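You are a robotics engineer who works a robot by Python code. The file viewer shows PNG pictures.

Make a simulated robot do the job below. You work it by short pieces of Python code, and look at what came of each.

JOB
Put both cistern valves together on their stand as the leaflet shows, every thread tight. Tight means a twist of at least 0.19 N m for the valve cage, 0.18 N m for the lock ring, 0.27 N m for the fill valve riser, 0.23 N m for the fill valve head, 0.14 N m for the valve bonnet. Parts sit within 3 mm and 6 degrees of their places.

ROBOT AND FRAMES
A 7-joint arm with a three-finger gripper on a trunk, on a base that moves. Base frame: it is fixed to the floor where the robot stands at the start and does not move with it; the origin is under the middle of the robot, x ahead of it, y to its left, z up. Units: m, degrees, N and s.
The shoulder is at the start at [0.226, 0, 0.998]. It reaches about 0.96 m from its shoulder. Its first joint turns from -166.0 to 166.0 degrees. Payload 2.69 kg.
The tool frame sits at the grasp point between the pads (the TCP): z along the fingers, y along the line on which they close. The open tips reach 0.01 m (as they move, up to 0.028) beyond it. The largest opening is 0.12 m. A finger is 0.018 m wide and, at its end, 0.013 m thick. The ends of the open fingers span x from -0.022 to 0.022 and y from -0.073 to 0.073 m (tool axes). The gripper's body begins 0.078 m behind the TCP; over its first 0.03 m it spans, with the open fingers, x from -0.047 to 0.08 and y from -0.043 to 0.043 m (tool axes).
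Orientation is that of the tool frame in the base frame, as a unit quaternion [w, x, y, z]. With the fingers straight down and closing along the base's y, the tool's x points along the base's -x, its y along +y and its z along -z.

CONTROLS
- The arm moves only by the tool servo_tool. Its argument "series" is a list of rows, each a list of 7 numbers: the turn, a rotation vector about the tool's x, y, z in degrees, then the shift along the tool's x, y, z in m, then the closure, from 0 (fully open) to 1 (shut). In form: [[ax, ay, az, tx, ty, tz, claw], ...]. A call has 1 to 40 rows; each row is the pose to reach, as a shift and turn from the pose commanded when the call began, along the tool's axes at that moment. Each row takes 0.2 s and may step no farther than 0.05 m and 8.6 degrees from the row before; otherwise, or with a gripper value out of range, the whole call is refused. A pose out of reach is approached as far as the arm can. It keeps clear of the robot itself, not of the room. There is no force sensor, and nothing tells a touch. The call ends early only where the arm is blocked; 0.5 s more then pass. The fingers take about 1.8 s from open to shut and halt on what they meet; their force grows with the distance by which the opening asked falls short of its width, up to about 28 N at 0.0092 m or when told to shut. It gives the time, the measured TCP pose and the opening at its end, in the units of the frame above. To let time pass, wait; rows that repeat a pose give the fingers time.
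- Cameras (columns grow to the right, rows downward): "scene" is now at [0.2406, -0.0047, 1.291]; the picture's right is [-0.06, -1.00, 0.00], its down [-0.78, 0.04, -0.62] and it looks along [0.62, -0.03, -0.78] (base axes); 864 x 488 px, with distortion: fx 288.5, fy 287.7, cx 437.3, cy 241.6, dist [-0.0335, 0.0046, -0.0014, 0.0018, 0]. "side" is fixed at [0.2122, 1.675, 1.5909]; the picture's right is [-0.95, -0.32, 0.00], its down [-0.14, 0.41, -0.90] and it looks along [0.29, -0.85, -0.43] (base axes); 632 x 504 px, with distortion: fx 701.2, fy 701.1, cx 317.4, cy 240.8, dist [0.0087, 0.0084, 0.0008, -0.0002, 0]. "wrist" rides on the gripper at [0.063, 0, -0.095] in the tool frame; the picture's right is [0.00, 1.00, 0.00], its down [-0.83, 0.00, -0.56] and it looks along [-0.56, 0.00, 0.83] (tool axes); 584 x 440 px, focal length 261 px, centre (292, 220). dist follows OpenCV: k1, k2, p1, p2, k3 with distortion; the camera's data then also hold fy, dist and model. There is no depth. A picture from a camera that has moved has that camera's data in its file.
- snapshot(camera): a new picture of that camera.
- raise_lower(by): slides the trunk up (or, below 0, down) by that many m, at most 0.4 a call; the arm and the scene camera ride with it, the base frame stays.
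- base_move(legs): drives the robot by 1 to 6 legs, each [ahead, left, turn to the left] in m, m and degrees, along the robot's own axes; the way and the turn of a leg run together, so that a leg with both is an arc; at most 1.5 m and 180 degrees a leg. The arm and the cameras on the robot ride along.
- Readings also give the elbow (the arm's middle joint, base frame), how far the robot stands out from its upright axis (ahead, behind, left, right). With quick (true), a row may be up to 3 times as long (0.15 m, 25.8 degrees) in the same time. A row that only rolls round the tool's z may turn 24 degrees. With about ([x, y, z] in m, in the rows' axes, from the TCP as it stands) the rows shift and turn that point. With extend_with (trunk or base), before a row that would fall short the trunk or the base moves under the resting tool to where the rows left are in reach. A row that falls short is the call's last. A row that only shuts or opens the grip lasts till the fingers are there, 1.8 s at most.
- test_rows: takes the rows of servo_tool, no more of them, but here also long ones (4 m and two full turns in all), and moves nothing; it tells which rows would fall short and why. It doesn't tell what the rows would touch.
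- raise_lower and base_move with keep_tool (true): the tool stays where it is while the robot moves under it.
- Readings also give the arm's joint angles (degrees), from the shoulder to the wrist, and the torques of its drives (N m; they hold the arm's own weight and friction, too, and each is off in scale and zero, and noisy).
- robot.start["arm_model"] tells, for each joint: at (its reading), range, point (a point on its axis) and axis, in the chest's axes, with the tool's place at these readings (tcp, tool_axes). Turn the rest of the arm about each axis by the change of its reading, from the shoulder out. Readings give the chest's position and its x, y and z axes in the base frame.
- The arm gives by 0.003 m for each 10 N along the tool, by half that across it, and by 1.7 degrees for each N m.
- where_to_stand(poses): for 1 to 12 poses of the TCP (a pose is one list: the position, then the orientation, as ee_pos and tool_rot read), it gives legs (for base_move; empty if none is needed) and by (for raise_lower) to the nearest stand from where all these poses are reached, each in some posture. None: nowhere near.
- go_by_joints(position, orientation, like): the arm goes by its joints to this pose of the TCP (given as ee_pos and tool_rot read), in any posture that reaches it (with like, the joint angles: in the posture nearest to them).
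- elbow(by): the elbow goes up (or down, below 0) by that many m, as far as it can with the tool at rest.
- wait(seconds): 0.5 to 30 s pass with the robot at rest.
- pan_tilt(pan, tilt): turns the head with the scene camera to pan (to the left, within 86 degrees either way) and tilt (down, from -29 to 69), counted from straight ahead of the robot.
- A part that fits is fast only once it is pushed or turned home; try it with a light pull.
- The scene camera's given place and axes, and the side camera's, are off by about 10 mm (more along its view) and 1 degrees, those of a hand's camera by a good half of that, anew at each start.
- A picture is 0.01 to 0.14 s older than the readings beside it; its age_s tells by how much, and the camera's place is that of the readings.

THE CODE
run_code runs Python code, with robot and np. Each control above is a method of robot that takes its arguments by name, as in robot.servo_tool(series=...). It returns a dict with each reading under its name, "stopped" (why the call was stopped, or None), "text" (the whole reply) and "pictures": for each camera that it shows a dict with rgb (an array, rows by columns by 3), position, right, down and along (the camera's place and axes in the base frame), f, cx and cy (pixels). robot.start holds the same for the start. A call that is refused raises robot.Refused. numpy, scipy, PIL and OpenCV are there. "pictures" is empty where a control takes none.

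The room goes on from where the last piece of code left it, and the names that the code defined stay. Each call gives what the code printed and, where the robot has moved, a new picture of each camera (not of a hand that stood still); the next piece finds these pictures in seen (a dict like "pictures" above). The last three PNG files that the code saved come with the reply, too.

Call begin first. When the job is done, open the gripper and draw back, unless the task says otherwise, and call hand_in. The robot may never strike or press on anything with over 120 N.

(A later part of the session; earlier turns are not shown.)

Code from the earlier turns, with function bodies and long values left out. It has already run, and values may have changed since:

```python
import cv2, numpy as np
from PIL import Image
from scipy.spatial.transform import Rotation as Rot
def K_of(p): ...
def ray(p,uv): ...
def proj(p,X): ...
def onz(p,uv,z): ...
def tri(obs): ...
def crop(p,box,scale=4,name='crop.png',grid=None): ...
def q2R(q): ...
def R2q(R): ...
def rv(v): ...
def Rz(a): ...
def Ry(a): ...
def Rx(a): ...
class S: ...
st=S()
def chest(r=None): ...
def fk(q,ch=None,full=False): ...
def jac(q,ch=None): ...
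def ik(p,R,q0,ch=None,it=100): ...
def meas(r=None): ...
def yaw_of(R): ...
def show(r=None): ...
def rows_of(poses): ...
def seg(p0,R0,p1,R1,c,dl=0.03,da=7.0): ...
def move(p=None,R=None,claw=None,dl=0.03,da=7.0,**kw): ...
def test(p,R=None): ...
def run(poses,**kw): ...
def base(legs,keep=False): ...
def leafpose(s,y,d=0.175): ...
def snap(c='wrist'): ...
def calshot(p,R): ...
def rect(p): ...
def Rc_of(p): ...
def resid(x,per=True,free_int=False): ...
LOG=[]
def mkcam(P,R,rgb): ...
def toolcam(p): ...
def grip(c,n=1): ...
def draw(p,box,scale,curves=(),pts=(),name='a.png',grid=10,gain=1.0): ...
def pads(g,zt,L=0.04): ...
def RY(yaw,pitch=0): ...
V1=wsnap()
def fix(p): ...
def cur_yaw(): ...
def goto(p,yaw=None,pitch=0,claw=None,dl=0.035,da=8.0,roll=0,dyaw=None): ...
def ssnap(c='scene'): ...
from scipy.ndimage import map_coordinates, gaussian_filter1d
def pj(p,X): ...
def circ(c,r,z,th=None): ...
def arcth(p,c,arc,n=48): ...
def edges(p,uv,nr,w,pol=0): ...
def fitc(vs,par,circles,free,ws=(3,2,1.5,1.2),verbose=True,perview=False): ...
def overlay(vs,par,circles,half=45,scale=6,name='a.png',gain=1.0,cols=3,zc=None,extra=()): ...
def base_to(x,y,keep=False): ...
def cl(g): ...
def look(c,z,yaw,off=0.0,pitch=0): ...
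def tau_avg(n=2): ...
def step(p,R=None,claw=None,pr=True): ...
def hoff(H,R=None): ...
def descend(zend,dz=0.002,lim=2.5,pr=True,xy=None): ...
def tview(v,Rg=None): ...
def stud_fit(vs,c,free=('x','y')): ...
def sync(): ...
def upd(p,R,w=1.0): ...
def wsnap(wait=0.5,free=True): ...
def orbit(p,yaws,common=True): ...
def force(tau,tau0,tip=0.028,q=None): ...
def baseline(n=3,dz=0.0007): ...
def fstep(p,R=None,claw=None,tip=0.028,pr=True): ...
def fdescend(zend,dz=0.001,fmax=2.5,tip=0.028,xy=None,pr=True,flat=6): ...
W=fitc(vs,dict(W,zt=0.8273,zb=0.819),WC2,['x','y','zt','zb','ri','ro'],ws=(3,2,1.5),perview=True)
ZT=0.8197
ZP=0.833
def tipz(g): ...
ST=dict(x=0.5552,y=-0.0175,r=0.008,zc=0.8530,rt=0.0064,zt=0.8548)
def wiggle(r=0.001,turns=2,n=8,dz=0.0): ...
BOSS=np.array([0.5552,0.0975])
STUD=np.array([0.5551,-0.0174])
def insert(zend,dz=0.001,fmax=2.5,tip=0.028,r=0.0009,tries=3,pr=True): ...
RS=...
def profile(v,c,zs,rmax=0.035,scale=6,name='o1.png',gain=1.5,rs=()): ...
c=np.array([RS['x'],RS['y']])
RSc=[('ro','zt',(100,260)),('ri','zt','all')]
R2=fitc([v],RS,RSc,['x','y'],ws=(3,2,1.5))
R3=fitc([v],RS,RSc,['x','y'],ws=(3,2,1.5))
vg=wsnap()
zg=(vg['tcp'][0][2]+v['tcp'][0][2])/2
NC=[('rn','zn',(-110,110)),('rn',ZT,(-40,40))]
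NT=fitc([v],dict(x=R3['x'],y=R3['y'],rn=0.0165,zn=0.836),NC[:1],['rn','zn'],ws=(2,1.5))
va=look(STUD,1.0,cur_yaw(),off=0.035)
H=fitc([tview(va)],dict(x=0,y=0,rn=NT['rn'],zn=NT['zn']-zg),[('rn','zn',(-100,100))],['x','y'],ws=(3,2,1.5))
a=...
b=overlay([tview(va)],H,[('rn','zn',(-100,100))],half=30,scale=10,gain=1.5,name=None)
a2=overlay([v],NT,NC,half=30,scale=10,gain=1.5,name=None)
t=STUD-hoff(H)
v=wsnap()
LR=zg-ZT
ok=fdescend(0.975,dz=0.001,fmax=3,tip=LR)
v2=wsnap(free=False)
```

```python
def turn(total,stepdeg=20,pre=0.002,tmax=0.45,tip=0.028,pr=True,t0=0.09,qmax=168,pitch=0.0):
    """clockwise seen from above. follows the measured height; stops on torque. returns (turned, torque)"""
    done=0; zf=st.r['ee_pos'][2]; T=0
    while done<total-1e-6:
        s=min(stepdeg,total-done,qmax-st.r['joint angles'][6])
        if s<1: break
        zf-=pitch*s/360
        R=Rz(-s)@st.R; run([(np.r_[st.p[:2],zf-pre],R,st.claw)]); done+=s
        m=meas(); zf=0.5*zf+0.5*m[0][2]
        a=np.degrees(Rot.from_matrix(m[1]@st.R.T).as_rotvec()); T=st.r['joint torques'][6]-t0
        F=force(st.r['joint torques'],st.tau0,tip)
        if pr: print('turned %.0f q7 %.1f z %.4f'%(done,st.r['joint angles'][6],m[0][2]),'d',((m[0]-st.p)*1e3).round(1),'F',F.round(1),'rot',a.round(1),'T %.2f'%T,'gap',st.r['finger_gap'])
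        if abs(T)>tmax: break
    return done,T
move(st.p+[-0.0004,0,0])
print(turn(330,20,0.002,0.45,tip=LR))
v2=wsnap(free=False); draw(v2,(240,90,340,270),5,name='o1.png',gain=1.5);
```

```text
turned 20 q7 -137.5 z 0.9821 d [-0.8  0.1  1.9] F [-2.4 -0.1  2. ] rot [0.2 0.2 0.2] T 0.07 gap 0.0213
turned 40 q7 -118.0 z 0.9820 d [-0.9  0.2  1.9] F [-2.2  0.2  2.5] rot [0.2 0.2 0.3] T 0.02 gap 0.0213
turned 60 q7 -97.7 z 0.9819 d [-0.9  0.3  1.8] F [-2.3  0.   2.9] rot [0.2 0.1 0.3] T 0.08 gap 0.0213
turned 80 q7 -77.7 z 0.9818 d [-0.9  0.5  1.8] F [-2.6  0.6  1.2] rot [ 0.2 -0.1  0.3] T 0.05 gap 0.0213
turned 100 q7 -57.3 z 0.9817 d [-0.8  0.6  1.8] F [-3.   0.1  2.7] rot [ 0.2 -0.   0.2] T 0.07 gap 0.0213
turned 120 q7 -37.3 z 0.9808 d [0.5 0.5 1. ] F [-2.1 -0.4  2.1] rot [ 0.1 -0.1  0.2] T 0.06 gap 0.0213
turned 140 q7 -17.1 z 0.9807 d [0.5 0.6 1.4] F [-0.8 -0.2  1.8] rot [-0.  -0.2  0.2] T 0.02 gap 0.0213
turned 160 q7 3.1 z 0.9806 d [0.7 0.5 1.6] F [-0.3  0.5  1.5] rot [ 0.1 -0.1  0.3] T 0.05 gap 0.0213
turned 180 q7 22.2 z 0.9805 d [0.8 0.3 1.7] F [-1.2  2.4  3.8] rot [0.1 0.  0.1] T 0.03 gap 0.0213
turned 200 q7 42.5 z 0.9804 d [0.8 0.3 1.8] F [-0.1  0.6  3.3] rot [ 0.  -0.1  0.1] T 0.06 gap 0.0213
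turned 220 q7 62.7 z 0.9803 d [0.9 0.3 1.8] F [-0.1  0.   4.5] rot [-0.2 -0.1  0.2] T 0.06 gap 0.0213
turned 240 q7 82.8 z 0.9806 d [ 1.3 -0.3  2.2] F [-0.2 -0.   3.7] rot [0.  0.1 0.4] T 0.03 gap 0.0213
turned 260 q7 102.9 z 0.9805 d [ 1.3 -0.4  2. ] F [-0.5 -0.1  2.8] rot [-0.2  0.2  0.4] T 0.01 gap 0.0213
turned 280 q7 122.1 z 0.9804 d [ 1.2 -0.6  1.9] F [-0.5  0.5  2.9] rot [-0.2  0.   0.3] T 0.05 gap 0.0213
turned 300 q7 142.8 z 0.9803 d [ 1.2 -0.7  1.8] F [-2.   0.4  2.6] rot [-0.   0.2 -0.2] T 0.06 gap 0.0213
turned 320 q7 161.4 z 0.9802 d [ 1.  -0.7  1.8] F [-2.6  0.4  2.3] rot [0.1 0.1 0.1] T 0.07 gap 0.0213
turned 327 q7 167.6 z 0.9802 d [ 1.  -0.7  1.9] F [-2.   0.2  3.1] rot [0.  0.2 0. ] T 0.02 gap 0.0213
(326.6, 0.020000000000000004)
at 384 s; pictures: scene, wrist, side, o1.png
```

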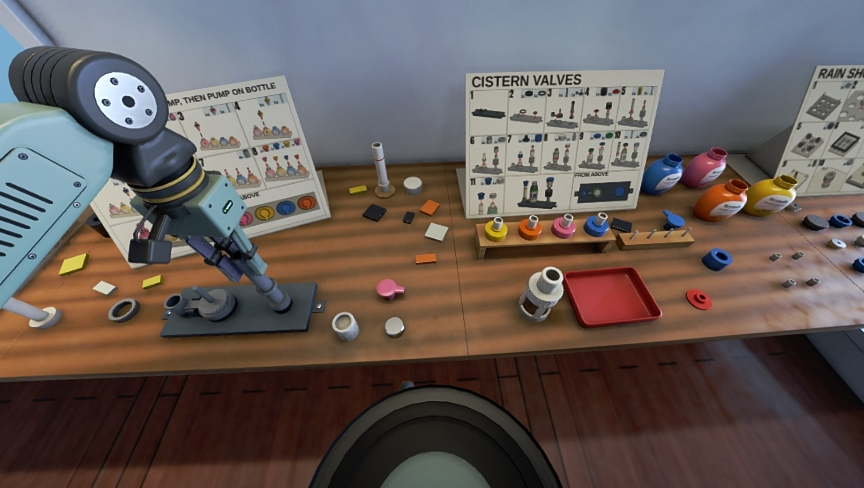

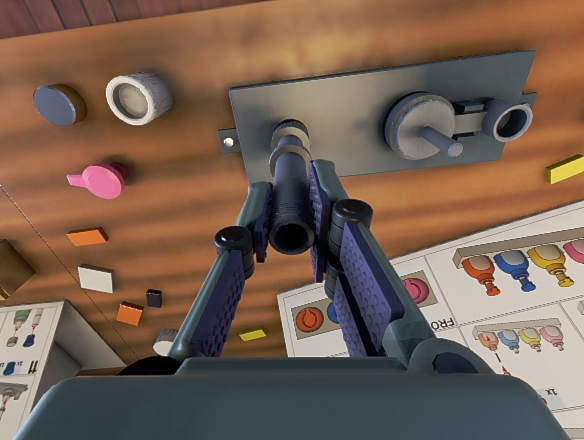

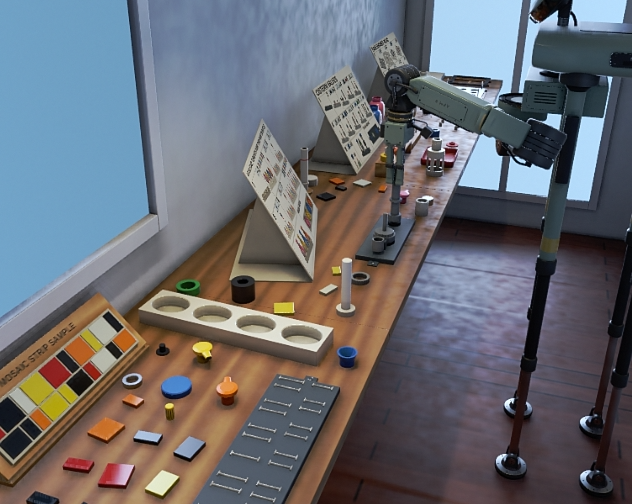

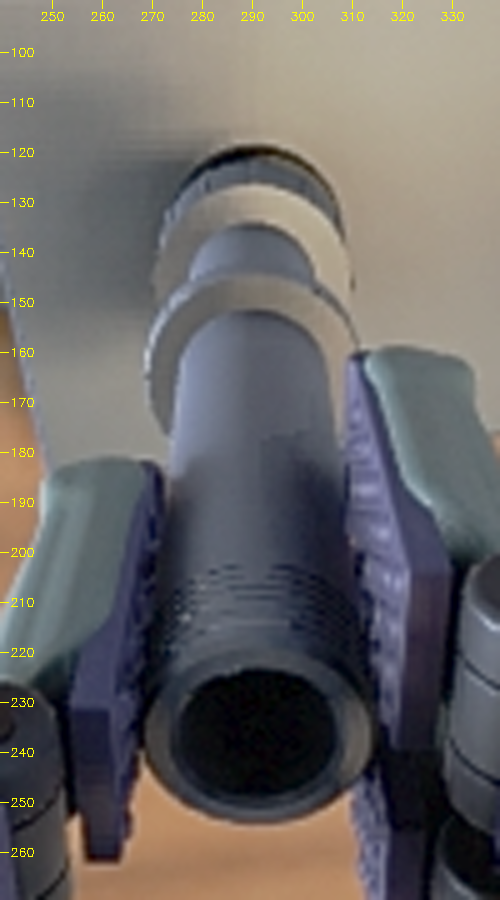

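```python
def rewind(gopen,claw=1.0,z=None,q7=-165):
    """unload, open, roll back, close again"""
    zc=st.r['ee_pos'][2]
    run([(np.r_[st.p[:2],zc],st.R,st.claw)]); grip(cl(gopen))
    if z is not None: move(np.r_[st.p[:2],z],dl=0.004)
    goto(st.p,dyaw=st.r['joint angles'][6]-q7)
    t0=np.mean([robot.wait(seconds=0.5)['joint torques'] for k in range(2)],0); st.tau0=t0
    grip(claw); st.r=robot.wait(seconds=0.5)
    return t0[6]
move(st.p+[0.0003,0,0])
zrec=[]
for k in range(4):
    t0=rewind(0.036); z0=st.r['ee_pos'][2]
    n,T=turn(335,20,0.002,0.14,tip=LR,pr=(k>=2),pitch=0.002)
    print('stroke',k,'t0 %.2f'%t0,'turned',n,'T %.2f'%T,'z %.4f -> %.4f'%(z0,st.r['ee_pos'][2]),'gap',st.r['finger_gap'])
    if T>0.14: break
v2=wsnap(free=False); draw(v2,(240,90,340,270),5,name='o1.png',gain=1.5);
```

```text
stroke 0 t0 0.14 turned 332.9 T -0.01 z 0.9814 -> 0.9792 gap 0.0214
stroke 1 t0 0.11 turned 332.8 T 0.02 z 0.9796 -> 0.9776 gap 0.0212
turned 20 q7 -142.0 z 0.9778 d [ 0.8 -1.9  2. ] F [-2.8 -1.6  1.8] rot [0.  0.3 0.4] T 0.06 gap 0.0212
turned 40 q7 -123.1 z 0.9777 d [ 0.4 -2.   2. ] F [-2.6 -2.1  2.2] rot [0.3 0.4 0.2] T 0.02 gap 0.0212
turned 60 q7 -103.5 z 0.9778 d [-0.1 -0.5  2.2] F [-3.3 -2.   3.1] rot [0.2 0.1 0.5] T 0.07 gap 0.0212
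turned 80 q7 -83.1 z 0.9777 d [-0.4 -0.4  2.1] F [-5.2 -2.1  3.4] rot [0.3 0.  0.2] T 0.03 gap 0.0212
turned 100 q7 -63.0 z 0.9776 d [-0.6 -0.1  2.1] F [-3.  -1.4  1.7] rot [0.2 0.2 0.3] T 0.03 gap 0.0212
turned 120 q7 -42.7 z 0.9768 d [-0.5  0.2  1.3] F [-3.1 -1.8  1.8] rot [0.2 0.2 0.2] T 0.02 gap 0.0212
turned 140 q7 -22.5 z 0.9767 d [-0.3  0.5  1.7] F [-4.6 -0.3  5.6] rot [0.1 0.3 0.3] T 0.05 gap 0.0212
turned 160 q7 -3.4 z 0.9766 d [-0.2  0.7  1.9] F [-4.5  1.1  4. ] rot [0.2 0.4 0.3] T 0.03 gap 0.0212
turned 180 q7 17.0 z 0.9775 d [-0.2  0.4  2.9] F [-4.4  0.3  4.3] rot [0.3 0.3 0.1] T 0.04 gap 0.0212
turned 200 q7 37.0 z 0.9774 d [-0.   0.5  2.5] F [-2.7 -0.2  3.6] rot [0.4 0.2 0.4] T 0.02 gap 0.0212
turned 220 q7 57.2 z 0.9773 d [0.2 0.6 2.3] F [-2.   1.4  3.2] rot [0.3 0.2 0.4] T 0.07 gap 0.0212
turned 240 q7 76.4 z 0.9765 d [0.7 1.  1.4] F [-2.2  2.1  1.5] rot [ 0.4 -0.1  0.4] T 0.09 gap 0.0212
turned 260 q7 97.0 z 0.9764 d [0.9 0.8 1.7] F [-2.   0.1  1.6] rot [ 0.4 -0.2  0.1] T 0.04 gap 0.0212
turned 280 q7 117.2 z 0.9763 d [1.  0.6 1.9] F [ 0.4 -0.   2.5] rot [ 0.1 -0.1 -0. ] T 0.05 gap 0.0212
turned 300 q7 137.1 z 0.9758 d [0.6 1.  1.5] F [-0.  -0.1  4.7] rot [ 0.  -0.1  0.2] T 0.03 gap 0.0212
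turned 320 q7 155.9 z 0.9757 d [0.6 0.7 1.8] F [-0.1  0.1  3.1] rot [-0.1 -0.2 -0. ] T 0.04 gap 0.0212
turned 332 q7 167.5 z 0.9756 d [0.5 0.6 1.9] F [-0.3 -2.   2.9] rot [-0.  -0.2 -0.1] T 0.05 gap 0.0212
stroke 2 t0 0.09 turned 332.1 T 0.05 z 0.9779 -> 0.9756 gap 0.0212
turned 20 q7 -142.4 z 0.9758 d [-0.2 -0.9  2. ] F [-2.7 -1.9  3.8] rot [0.4 0.2 0.1] T 0.06 gap 0.0218
turned 40 q7 -123.7 z 0.9756 d [-0.5 -0.8  1.9] F [-2.5 -2.   4.5] rot [0.1 0.1 0.2] T 0.03 gap 0.0218
turned 60 q7 -103.7 z 0.9753 d [-0.1 -1.9  1.8] F [-2.6 -1.8  4.5] rot [0.2 0.2 0.1] T 0.04 gap 0.0218
turned 80 q7 -84.0 z 0.9753 d [-0.3 -1.8  2. ] F [-3.   0.   4.4] rot [0.1 0.1 0.5] T 0.09 gap 0.0218
turned 100 q7 -63.9 z 0.9752 d [-0.5 -1.6  2. ] F [-2.   0.2  3.6] rot [ 0.2 -0.1  0.5] T 0.14 gap 0.0218
turned 120 q7 -43.5 z 0.9749 d [0.2 0.5 1.8] F [-2.9 -1.   4.2] rot [-0.   0.1  0.5] T 0.16 gap 0.0206
stroke 3 t0 0.12 turned 120 T 0.16 z 0.9759 -> 0.9749 gap 0.0206
at 459 s; pictures: scene, wrist, side, o1.png
```

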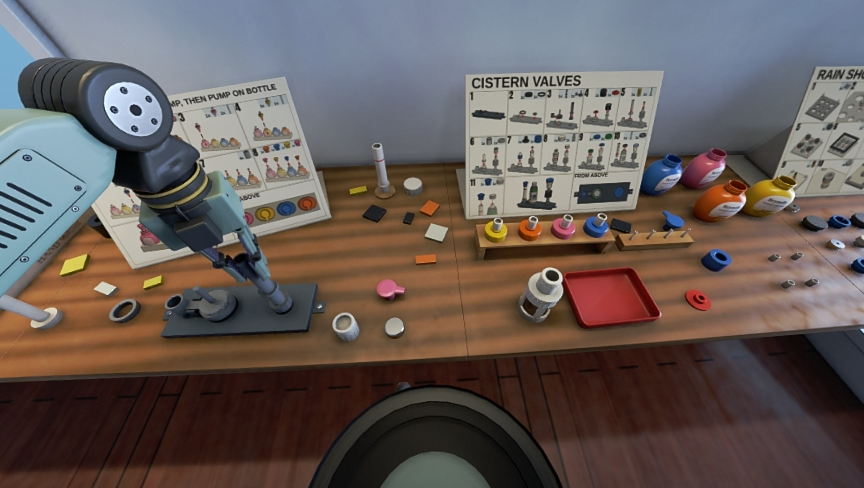

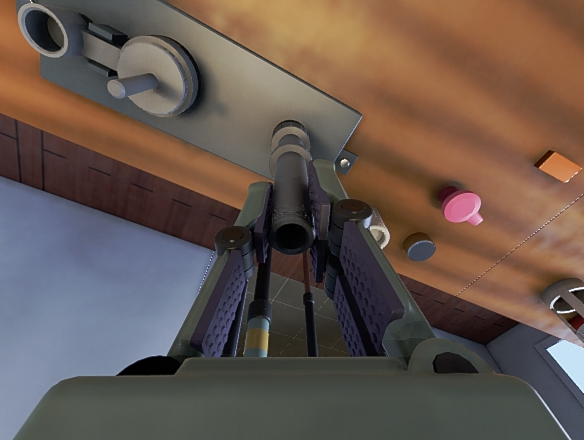

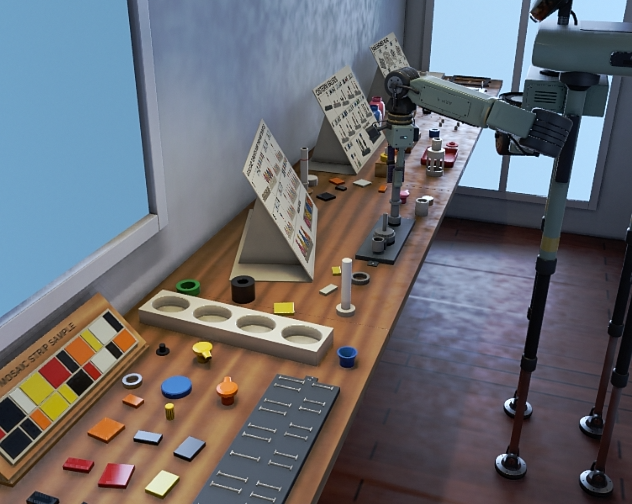

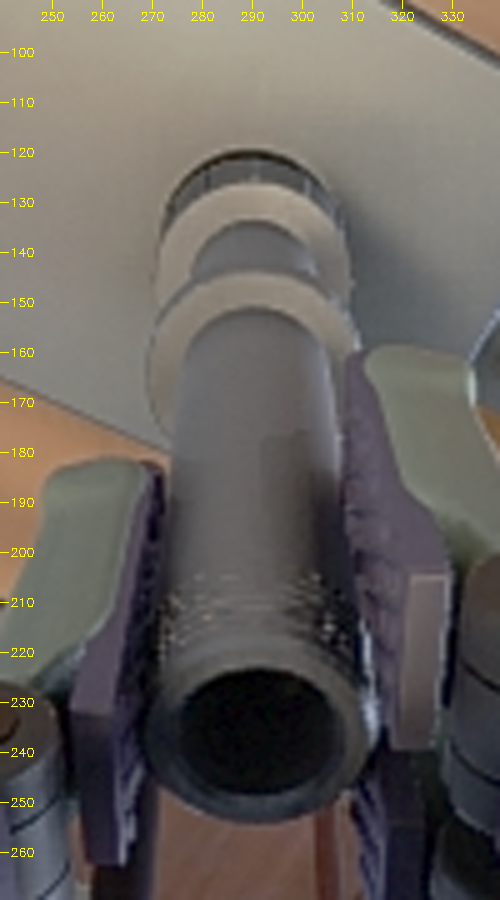

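```python
def t7(n=4):
    T=[st.r['joint torques'][6]]
    for k in range(n-1):
        st.r=robot.wait(seconds=0.5); T.append(st.r['joint torques'][6])
    return np.mean(T)
def tighten(target,stepdeg=10,maxdeg=200,t0=0.095,pre=0.002,n=4):
    done=0; hist=[]; zf=st.r['ee_pos'][2]
    while done<maxdeg and st.r['joint angles'][6]+stepdeg<169:
        run([(np.r_[st.p[:2],zf-pre],Rz(-stepdeg)@st.R,st.claw)]); done+=stepdeg
        Tm=st.r['joint torques'][6]-t0; T=t7(n)-t0
        m=meas(); zf=0.5*zf+0.5*m[0][2]; a=np.degrees(Rot.from_matrix(m[1]@st.R.T).as_rotvec())
        print('turned',done,'q7',st.r['joint angles'][6],'z %.4f'%m[0][2],'T first %.2f avg %.3f'%(Tm,T),'twist %.2f'%a[2],'gap',st.r['finger_gap'])
        hist.append(T)
        if T>=target: break
    return hist
h=tighten(0.42,10,160)
v2=wsnap(free=False); draw(v2,(240,90,340,270),5,name='o1.png',gain=1.5);
```

```text
turned 10 q7 -33.8 z 0.9748 T first 0.17 avg 0.117 twist 0.29 gap 0.0208
turned 20 q7 -23.2 z 0.9747 T first 0.26 avg 0.175 twist 0.50 gap 0.0208
turned 30 q7 -13.8 z 0.9748 T first 0.20 avg 0.142 twist 0.30 gap 0.0211
turned 40 q7 -3.9 z 0.9752 T first 0.18 avg 0.147 twist 0.41 gap 0.0217
turned 50 q7 6.5 z 0.9743 T first 0.19 avg 0.138 twist 0.18 gap 0.0213
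turned 60 q7 15.8 z 0.9741 T first 0.10 avg 0.083 twist 0.37 gap 0.0213
turned 70 q7 26.7 z 0.9738 T first 0.14 avg 0.105 twist 0.25 gap 0.0208
turned 80 q7 36.1 z 0.9740 T first 0.21 avg 0.170 twist 0.19 gap 0.021
turned 90 q7 46.9 z 0.9739 T first 0.14 avg 0.125 twist 0.03 gap 0.0211
turned 100 q7 56.1 z 0.9737 T first 0.20 avg 0.152 twist 0.20 gap 0.0214
turned 110 q7 67.2 z 0.9735 T first 0.12 avg 0.095 twist 0.11 gap 0.0214
turned 120 q7 76.3 z 0.9736 T first 0.21 avg 0.145 twist 0.15 gap 0.0209
turned 130 q7 86.3 z 0.9732 T first 0.26 avg 0.170 twist 0.07 gap 0.0209
turned 140 q7 95.9 z 0.9726 T first 0.21 avg 0.168 twist -0.14 gap 0.0207
turned 150 q7 106.5 z 0.9724 T first 0.26 avg 0.170 twist 0.04 gap 0.0213
turned 160 q7 115.8 z 0.9723 T first 0.14 avg 0.110 twist 0.25 gap 0.0206
at 492 s; pictures: scene, wrist, side, o1.png
```

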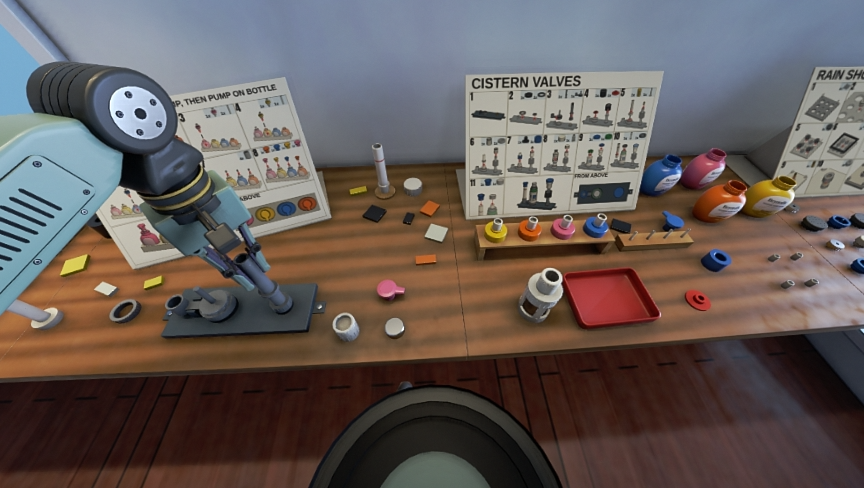

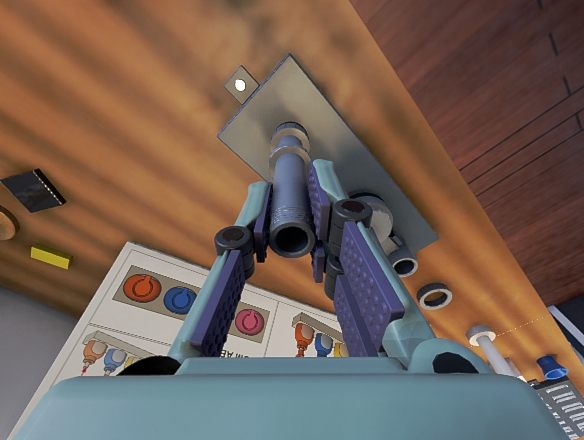

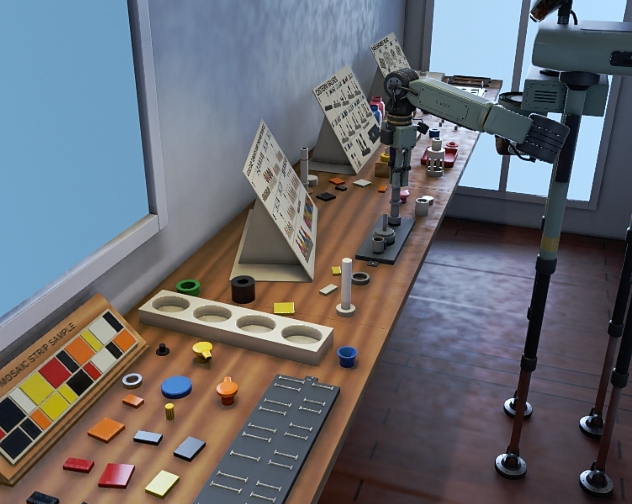

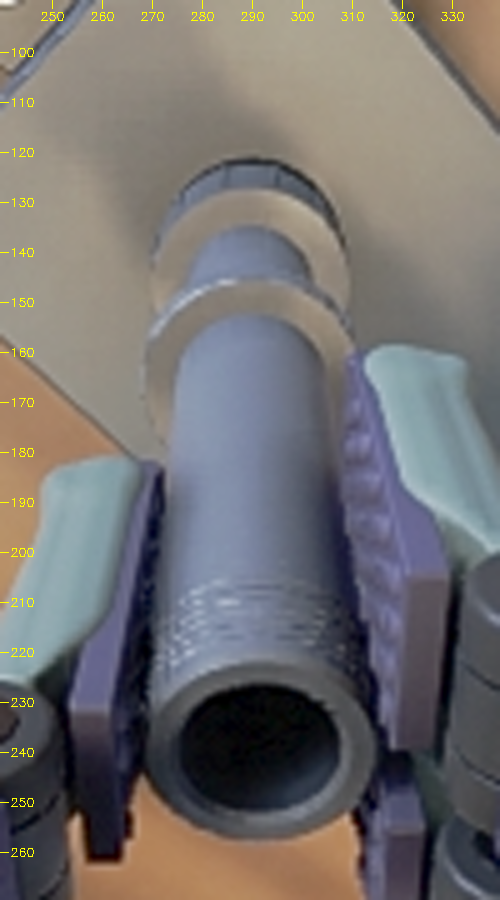

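```python
def strip(v,c,r,z0,z1,a0=-75,a1=75,nz=24,res=0.25):
    """unwrap the side of an upright cylinder that faces the camera; columns are angles relative to the camera direction"""
    d=v['position'][:2]-np.array(c); b=np.arctan2(d[1],d[0])
    a=np.radians(np.arange(a0,a1,res))+b; z=np.linspace(z1,z0,nz)
    A,Z=np.meshgrid(a,z); X=np.stack([c[0]+r*np.cos(A),c[1]+r*np.sin(A),Z],-1)
    uv=pj(v,X.reshape(-1,3)).reshape(*A.shape,2).astype(np.float32)
    return cv2.remap(v['rgb'],uv[...,0],uv[...,1],cv2.INTER_CUBIC)
def stretch(s):
    g=s.astype(np.float32).mean(2); g=g-cv2.GaussianBlur(g,(0,0),20); g=np.clip(128+g*8,0,255).astype(np.uint8); return np.dstack([g]*3)
zc=st.r['ee_pos'][2]; run([(np.r_[st.p[:2],zc],st.R,st.claw)]); grip(cl(0.048))
goto(st.p,dyaw=st.r['joint angles'][6]+100)
move([STUD[0],STUD[1],0.945],dl=0.008); v=wsnap(); move([STUD[0],STUD[1],0.9215],dl=0.006); v=wsnap()
CL=fitc([v],dict(x=STUD[0],y=STUD[1],r=0.0157,z=0.899),[('r','z',(-110,110))],['r','z'],ws=(3,2,1.5))
R4=fitc([v],dict(RS,x=STUD[0],y=STUD[1],zt=0.9855),RSc,['x','y'],ws=(4,2,1.5)); print(v['tcp'][0])
draw(v,(220,110,360,380),4,[circ(STUD,CL['r'],CL['z']),circ(STUD,0.0174,0.8416),circ(STUD,0.0174,0.857),circ((R4['x'],R4['y']),0.011,0.9855)],name='o1.png',gain=1.5);
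```

```text
{'x': np.float64(0.5551), 'y': np.float64(-0.0174), 'r': 0.0156, 'z': 0.9021} n 29 med px 0.20 
{'x': 0.5549, 'y': -0.0188, 'zt': 0.9855, 'ro': 0.011, 'ri': 0.0073} n 46 med px 0.25 
[ 0.5558 -0.0176  0.922 ]
at 500 s; pictures: scene, wrist, side, o1.png
```

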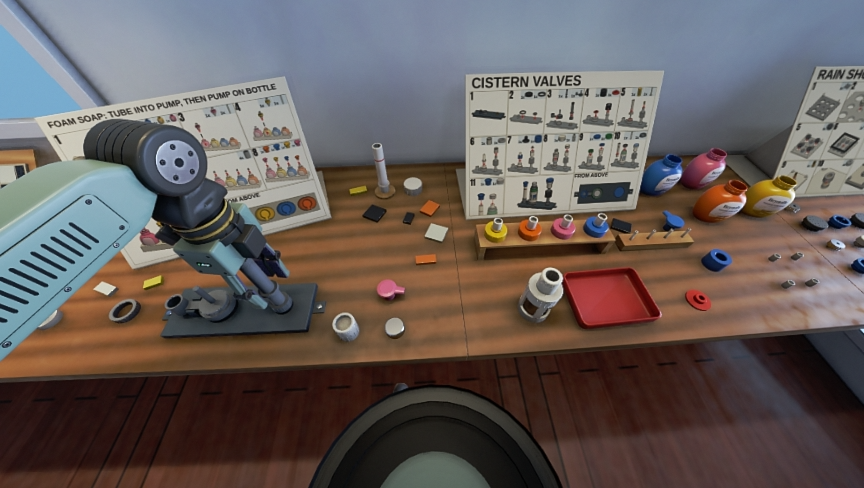

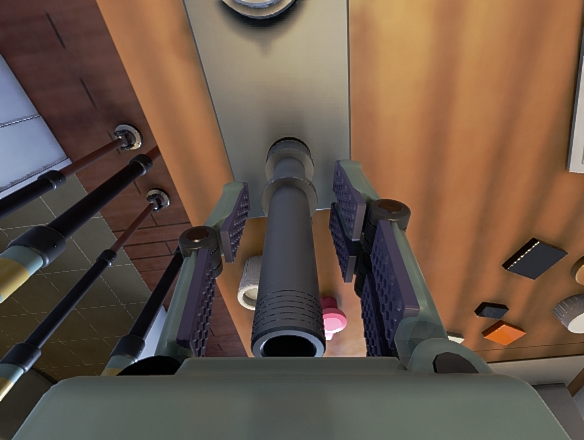

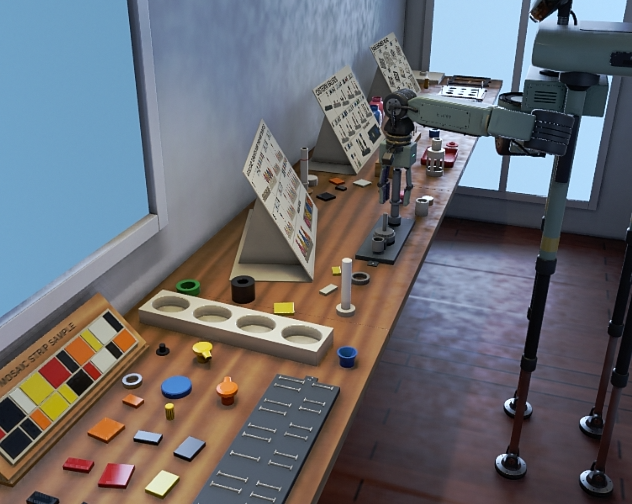

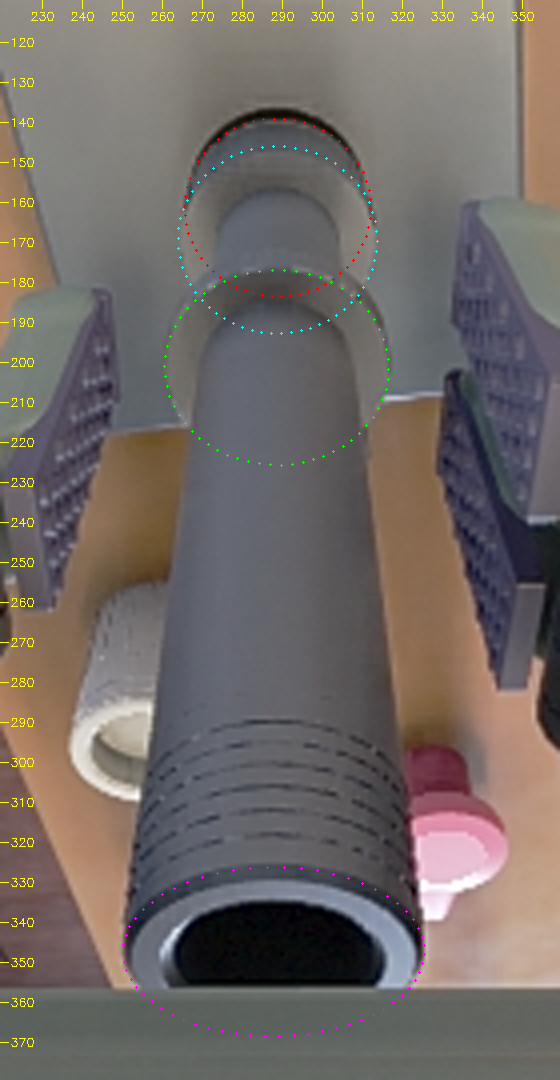

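```python
move(st.p-0.0007*st.R[:,1]); t0=t7(6); print('zero',t0)
grip(1.0); print('closed',t7(3),st.r['finger_gap'])
def tighten(target,stepdeg,maxdeg,t0,c,r,z0,z1,pre=0.0,n=3,name='o1.png'):
    done=0; hist=[]; zf=st.r['ee_pos'][2]; ims=[]; v=wsnap(0,False); ims.append(strip(v,c,r,z0,z1))
    while done<maxdeg and st.r['joint angles'][6]+stepdeg<169:
        run([(np.r_[st.p[:2],zf-pre],Rz(-stepdeg)@st.R,st.claw)]); done+=stepdeg
        Tm=st.r['joint torques'][6]-t0; T=t7(n)-t0
        m=meas(); a=np.degrees(Rot.from_matrix(m[1]@st.R.T).as_rotvec())
        v=wsnap(0,False); ims.append(strip(v,c,r,z0,z1))
        print('turned',done,'q7',st.r['joint angles'][6],'z %.4f'%m[0][2],'T first %.2f avg %.3f'%(Tm,T),'twist %.2f'%a[2],'gap',st.r['finger_gap'])
        hist.append(T)
        if T>=target: break
    Image.fromarray(cv2.resize(np.hstack([np.vstack(ims),np.vstack([stretch(i) for i in ims])]),None,fx=1.3,fy=1.3)).save(name)
    return hist
h=tighten(0.40,6,96,t0,STUD,0.0174,0.843,0.855)
```

```text
zero 0.09500000000000001
closed 0.10999999999999999 0.0314
turned 6 q7 -92.9 z 0.9222 T first 0.26 avg 0.195 twist 0.34 gap 0.0314
turned 12 q7 -87.4 z 0.9221 T first 0.27 avg 0.188 twist 0.51 gap 0.0314
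turned 18 q7 -81.5 z 0.9220 T first 0.19 avg 0.185 twist 0.16 gap 0.0314
turned 24 q7 -76.1 z 0.9220 T first 0.37 avg 0.248 twist 0.61 gap 0.0314
turned 30 q7 -70.1 z 0.9220 T first 0.42 avg 0.302 twist 0.51 gap 0.0314
turned 36 q7 -64.4 z 0.9225 T first 0.27 avg 0.212 twist 0.46 gap 0.0314
turned 42 q7 -58.6 z 0.9224 T first 0.26 avg 0.192 twist 0.65 gap 0.0314
turned 48 q7 -52.7 z 0.9223 T first 0.32 avg 0.245 twist 0.49 gap 0.0314
turned 54 q7 -46.9 z 0.9223 T first 0.26 avg 0.215 twist 0.43 gap 0.0314
turned 60 q7 -41.2 z 0.9223 T first 0.26 avg 0.208 twist 0.56 gap 0.0314
turned 66 q7 -35.4 z 0.9223 T first 0.33 avg 0.228 twist 0.63 gap 0.0314
turned 72 q7 -28.6 z 0.9222 T first 0.30 avg 0.238 twist 0.40 gap 0.0314
turned 78 q7 -22.8 z 0.9223 T first 0.31 avg 0.245 twist 0.43 gap 0.0307
turned 84 q7 -17.4 z 0.9224 T first 0.22 avg 0.198 twist 0.59 gap 0.031
turned 90 q7 -11.7 z 0.9224 T first 0.26 avg 0.232 twist 0.74 gap 0.031
turned 96 q7 -5.4 z 0.9222 T first 0.28 avg 0.222 twist 0.30 gap 0.031
at 530 s; pictures: scene, wrist, side, o1.png
```

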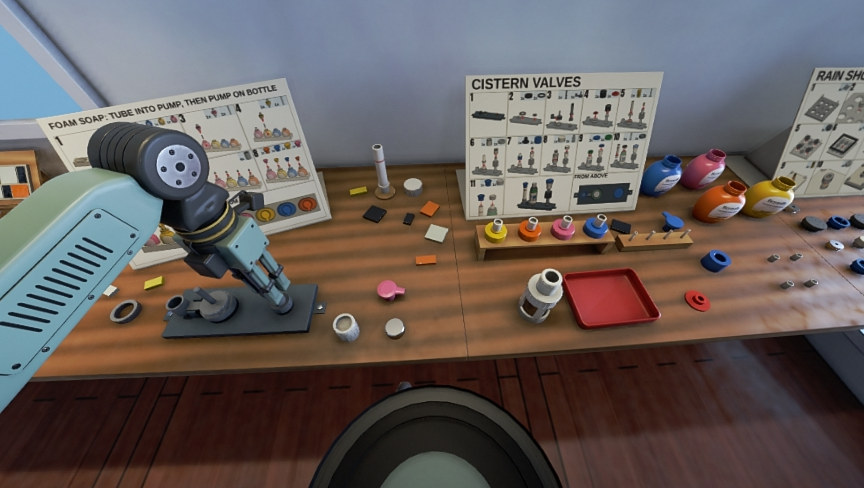

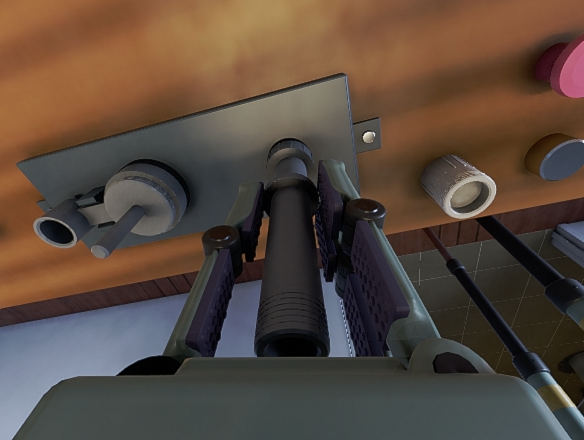

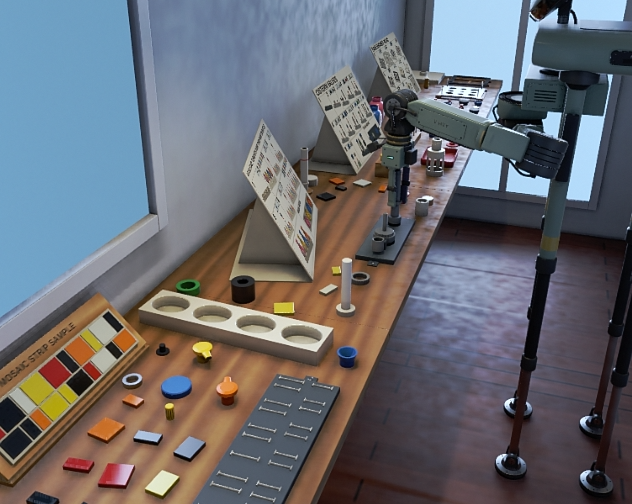

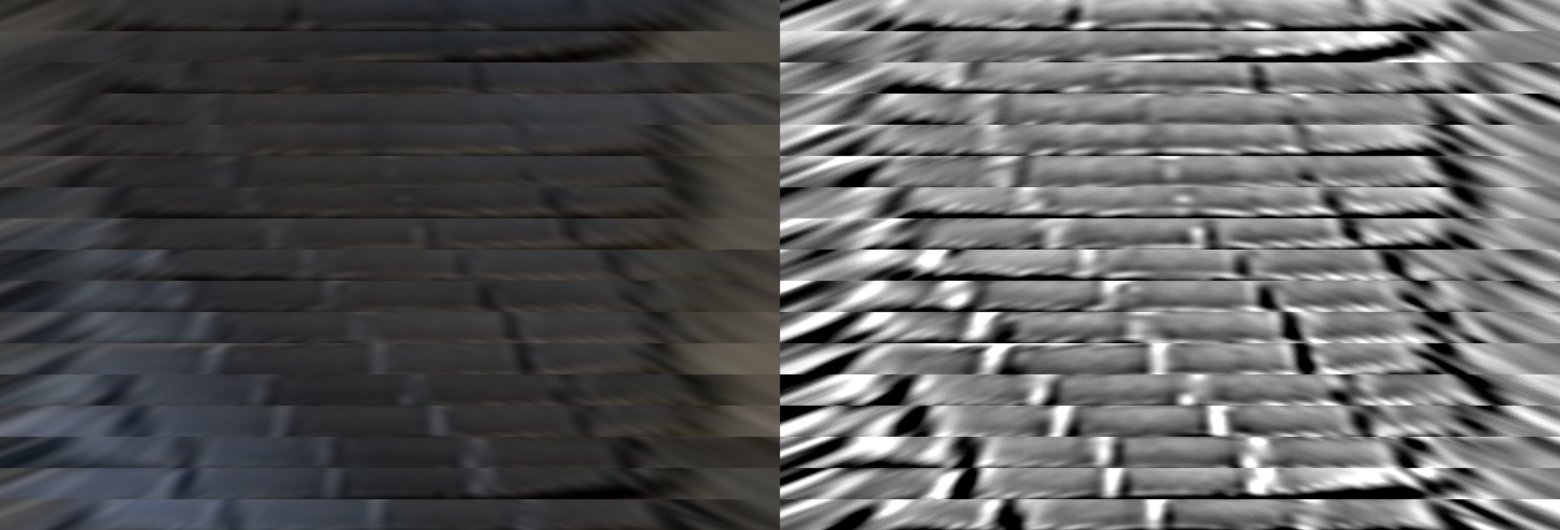

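```python
def rib_phase(v,c,r,z0,z1,n,amax=50,refit=None):
    if refit is not None:
        f=fitc([v],dict(x=c[0],y=c[1],r=r,z=refit),[('r','z',(-90,90))],['x','y'],ws=(2,1.5),verbose=False); c=(f['x'],f['y'])
    s=strip(v,c,r,z0,z1,-amax,amax).astype(np.float32).mean(2)[4:-4].mean(0)
    s=np.abs(s-gaussian_filter1d(s,4*360/n/5)); s-=s.mean()
    d=v['position'][:2]-np.array(c); a=np.radians(np.arange(-amax,amax,0.25))+np.arctan2(d[1],d[0])
    z=(s*np.hanning(len(s))*np.exp(1j*n*a)).sum()
    return (np.degrees(np.angle(z))/n)%(360/n), abs(z)/len(s)
print([round(rib_phase(x,STUD,0.0174,0.843,0.856,12,refit=0.857)[0],1) for x in LOG[-17:]])
def spin(deg,rowdeg=6):
    n=int(round(deg/rowdeg)); run([(st.p,Rz(-deg*k/n)@st.R,st.claw) for k in range(1,n+1)])
    return st.r['joint torques'][6]
out=[]
while st.r['joint angles'][6]<135:
    T=spin(30,3)-t0; v=wsnap(0.5,False); ph,q=rib_phase(v,STUD,0.0174,0.843,0.856,12,refit=0.857)
    print('q7',st.r['joint angles'][6],'T %.2f'%T,'phase %.1f q %.2f'%(ph,q),'gap',st.r['finger_gap'],'z',st.r['ee_pos'][2])
```

```text
[np.float64(2.9), np.float64(0.1), np.float64(0.6), np.float64(28.6), np.float64(26.6), np.float64(24.0), np.float64(19.6), np.float64(20.3), np.float64(19.5), np.float64(17.7), np.float64(16.9), np.float64(16.7), np.float64(17.9), np.float64(16.4), np.float64(15.3), np.float64(13.9), np.float64(14.9)]
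q7 24.1 T 0.26 phase 13.2 q 1.09 gap 0.0308 z 0.9226
q7 54.4 T 0.33 phase 12.1 q 0.69 gap 0.0313 z 0.9218
q7 84.3 T 0.28 phase 8.5 q 0.17 gap 0.0313 z 0.9216
q7 114.6 T 0.27 phase 4.6 q 1.07 gap 0.0313 z 0.9211
q7 144.5 T 0.37 phase 4.1 q 1.25 gap 0.0307 z 0.9207
at 543 s; pictures: scene, wrist, side
```

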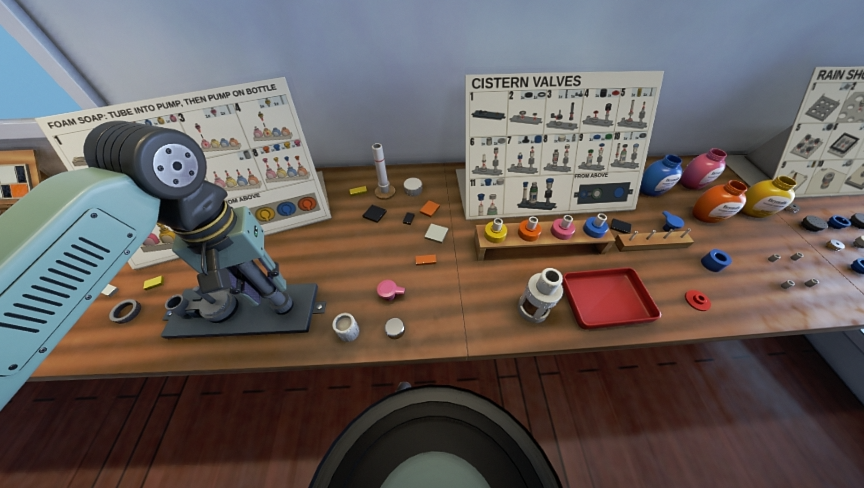

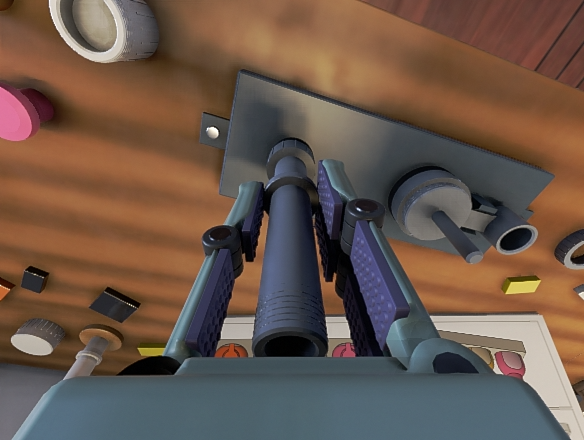

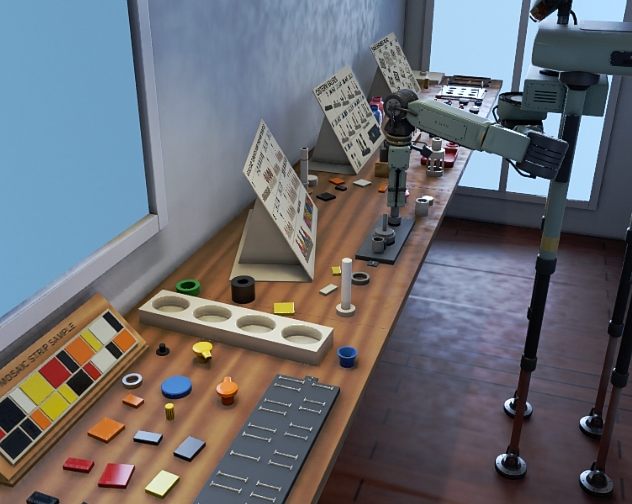

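```python
t0=rewind(0.048,z=0.9215); print('zero',t0); t0=0.095
while st.r['joint angles'][6]<125:
    T=spin(40,8)-t0; v=wsnap(0.5,False); ph,q=rib_phase(v,STUD,0.0174,0.843,0.856,12,refit=0.857)
    print('q7',st.r['joint angles'][6],'T %.2f then %.2f'%(T,st.r['joint torques'][6]-t0),'phase %.1f q %.2f'%(ph,q),'gap',st.r['finger_gap'],'z',st.r['ee_pos'][2])
```

```text
zero 0.10500000000000001
q7 -122.8 T 0.27 then 0.24 phase 4.7 q 0.10 gap 0.0312 z 0.9211
q7 -84.2 T 0.27 then 0.27 phase 0.3 q 0.07 gap 0.0312 z 0.9205
q7 -45.3 T 0.33 then 0.21 phase 1.2 q 0.50 gap 0.0312 z 0.9203
q7 -4.8 T 0.27 then 0.21 phase 29.6 q 1.43 gap 0.0312 z 0.9203
q7 34.4 T 0.31 then 0.25 phase 0.4 q 0.97 gap 0.0312 z 0.9205
q7 75.3 T 0.31 then 0.23 phase 2.3 q 0.17 gap 0.0312 z 0.9208
q7 114.6 T 0.28 then 0.19 phase 26.2 q 1.07 gap 0.0312 z 0.9205
q7 154.4 T 0.34 then 0.24 phase 26.3 q 0.97 gap 0.0312 z 0.921
at 573 s; pictures: scene, wrist, side
```

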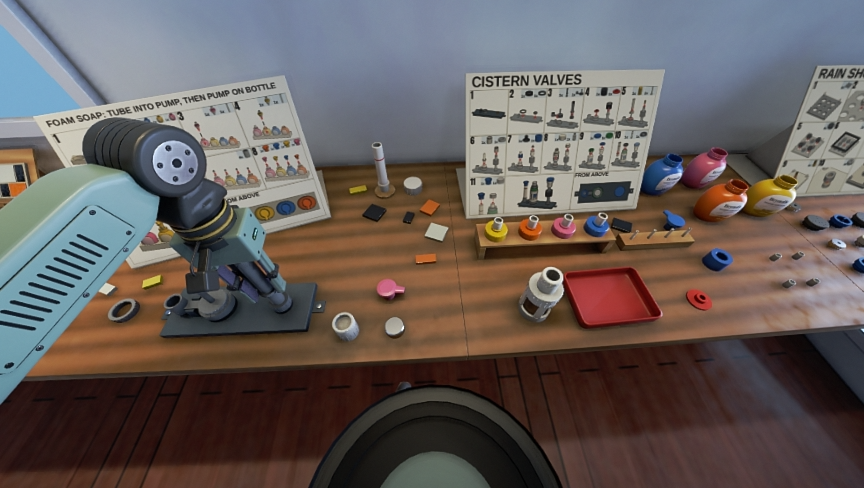

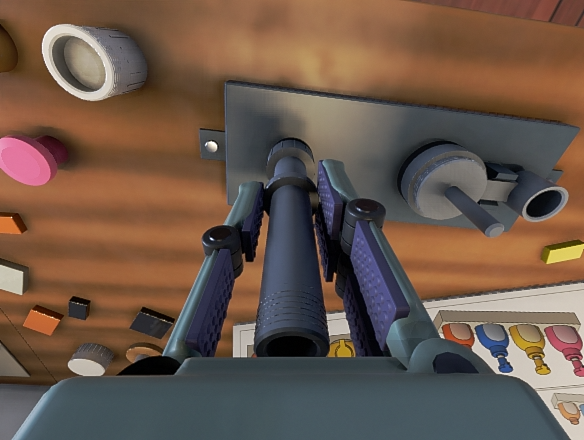

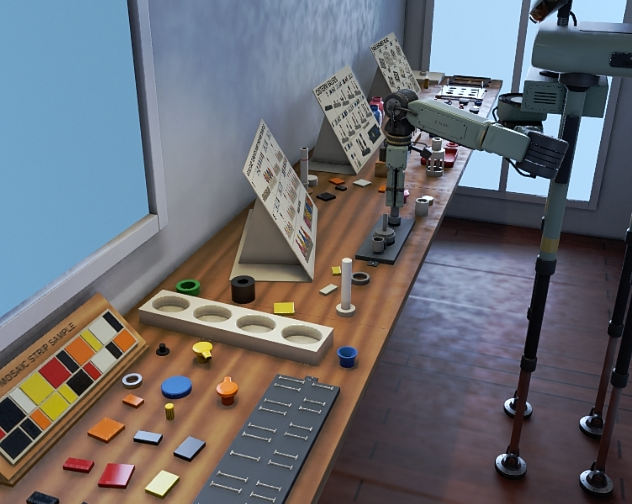

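```python
OBS={'fill':(STUD,0.03,0.986),'flush':(BOSS,0.03,0.912),'cage':((0.529,-0.4805),0.03,0.937),'rod':((0.552,0.439),0.02,0.97),'tube':((0.865,-0.187),0.015,0.975)}
def clearance(q=None,ch=None):
    p,R,pts,axs=fk(st.r['joint angles'] if q is None else q,ch,True)
    segs=[(pts[1],pts[3],0.075),(pts[3],pts[5],0.055)]
    best=(9,None)
    for k,(c,r,zt) in OBS.items():
        for a,b,rad in segs:
            P=a+(b-a)*np.linspace(0,1,25)[:,None]
            dh=np.maximum(0,np.linalg.norm(P[:,:2]-np.array(c),axis=1)-r); dz=np.maximum(0,P[:,2]-zt)
            d=(np.hypot(dh,dz)).min()-rad
            if d<best[0]: best=(round(float(d),3),k)
    return best
def show(r=None):
    r=r or st.r
    p,R=meas(r)
    print('t',r['time'],'pos',p,'yaw %.1f'%yaw_of(R),'gap',r['finger_gap'],'q',r['joint angles'],'elbow',r['elbow'],'clear',clearance())
zc=st.r['ee_pos'][2]; run([(np.r_[st.p[:2],zc],st.R,st.claw)]); grip(cl(0.05))
move([STUD[0],STUD[1],1.04],dl=0.015); 
RT=orbit([STUD[0],STUD[1],1.04],[0,90,180],common=False)
RS2=fitc(RT,dict(RS,x=STUD[0],y=STUD[1],zt=0.9855),RSc,['x','y','zt'],ws=(3,2,1.5),perview=True)
goto([0.58,-0.25,1.08],45); show()
base_to(0.0,-0.62); show()
c=onz(V1,(333.5,103),ZT+0.005); print(c)
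goto([c[0],c[1],1.02],0,claw=cl(0.06)); 
vs=orbit([c[0],c[1],0.90],[0,90,180],common=False); show()
Image.fromarray(np.hstack([crop(v,(235,105,345,215),6,None,10) for v in vs])).save('o1.png')
```

```text
{'x': 0.5552, 'y': -0.0176, 'zt': 0.9816, 'ro': 0.011, 'ri': 0.0073} n 178 med px 0.29 [[1.5, 0.0, -0.0], [-0.1, 1.2, 0.1], [-0.0, -0.2, -0.1]]
t 588.1 pos [ 0.5814 -0.2506  1.0794] yaw 44.9 gap 0.0503 q [-73.6, 110.1, 51.4, 120.7, 51.0, 109.4, 73.9] elbow [0.3975, 0.0257, 1.1758] clear (0.146, 'fill')
base [0.0016, -0.6101, 0.3] None
t 591.3 pos [ 0.5338 -0.576   1.0793] yaw 45.8 gap 0.0503 q [-73.7, 110.0, 51.3, 120.7, 51.0, 109.4, 73.8] elbow [0.3468, -0.3016, 1.1721] clear (0.194, 'cage')
[ 0.5225 -0.8098  0.8247]
t 601.5 pos [ 0.5214 -0.8103  0.8997] yaw 179.8 gap 0.0599 q [-33.8, 107.7, 79.5, 130.1, 69.9, 86.4, -96.7] elbow [0.5298, -0.4479, 1.1458] clear (0.109, 'cage')
at 601 s; pictures: scene, wrist, side, o1.png
```

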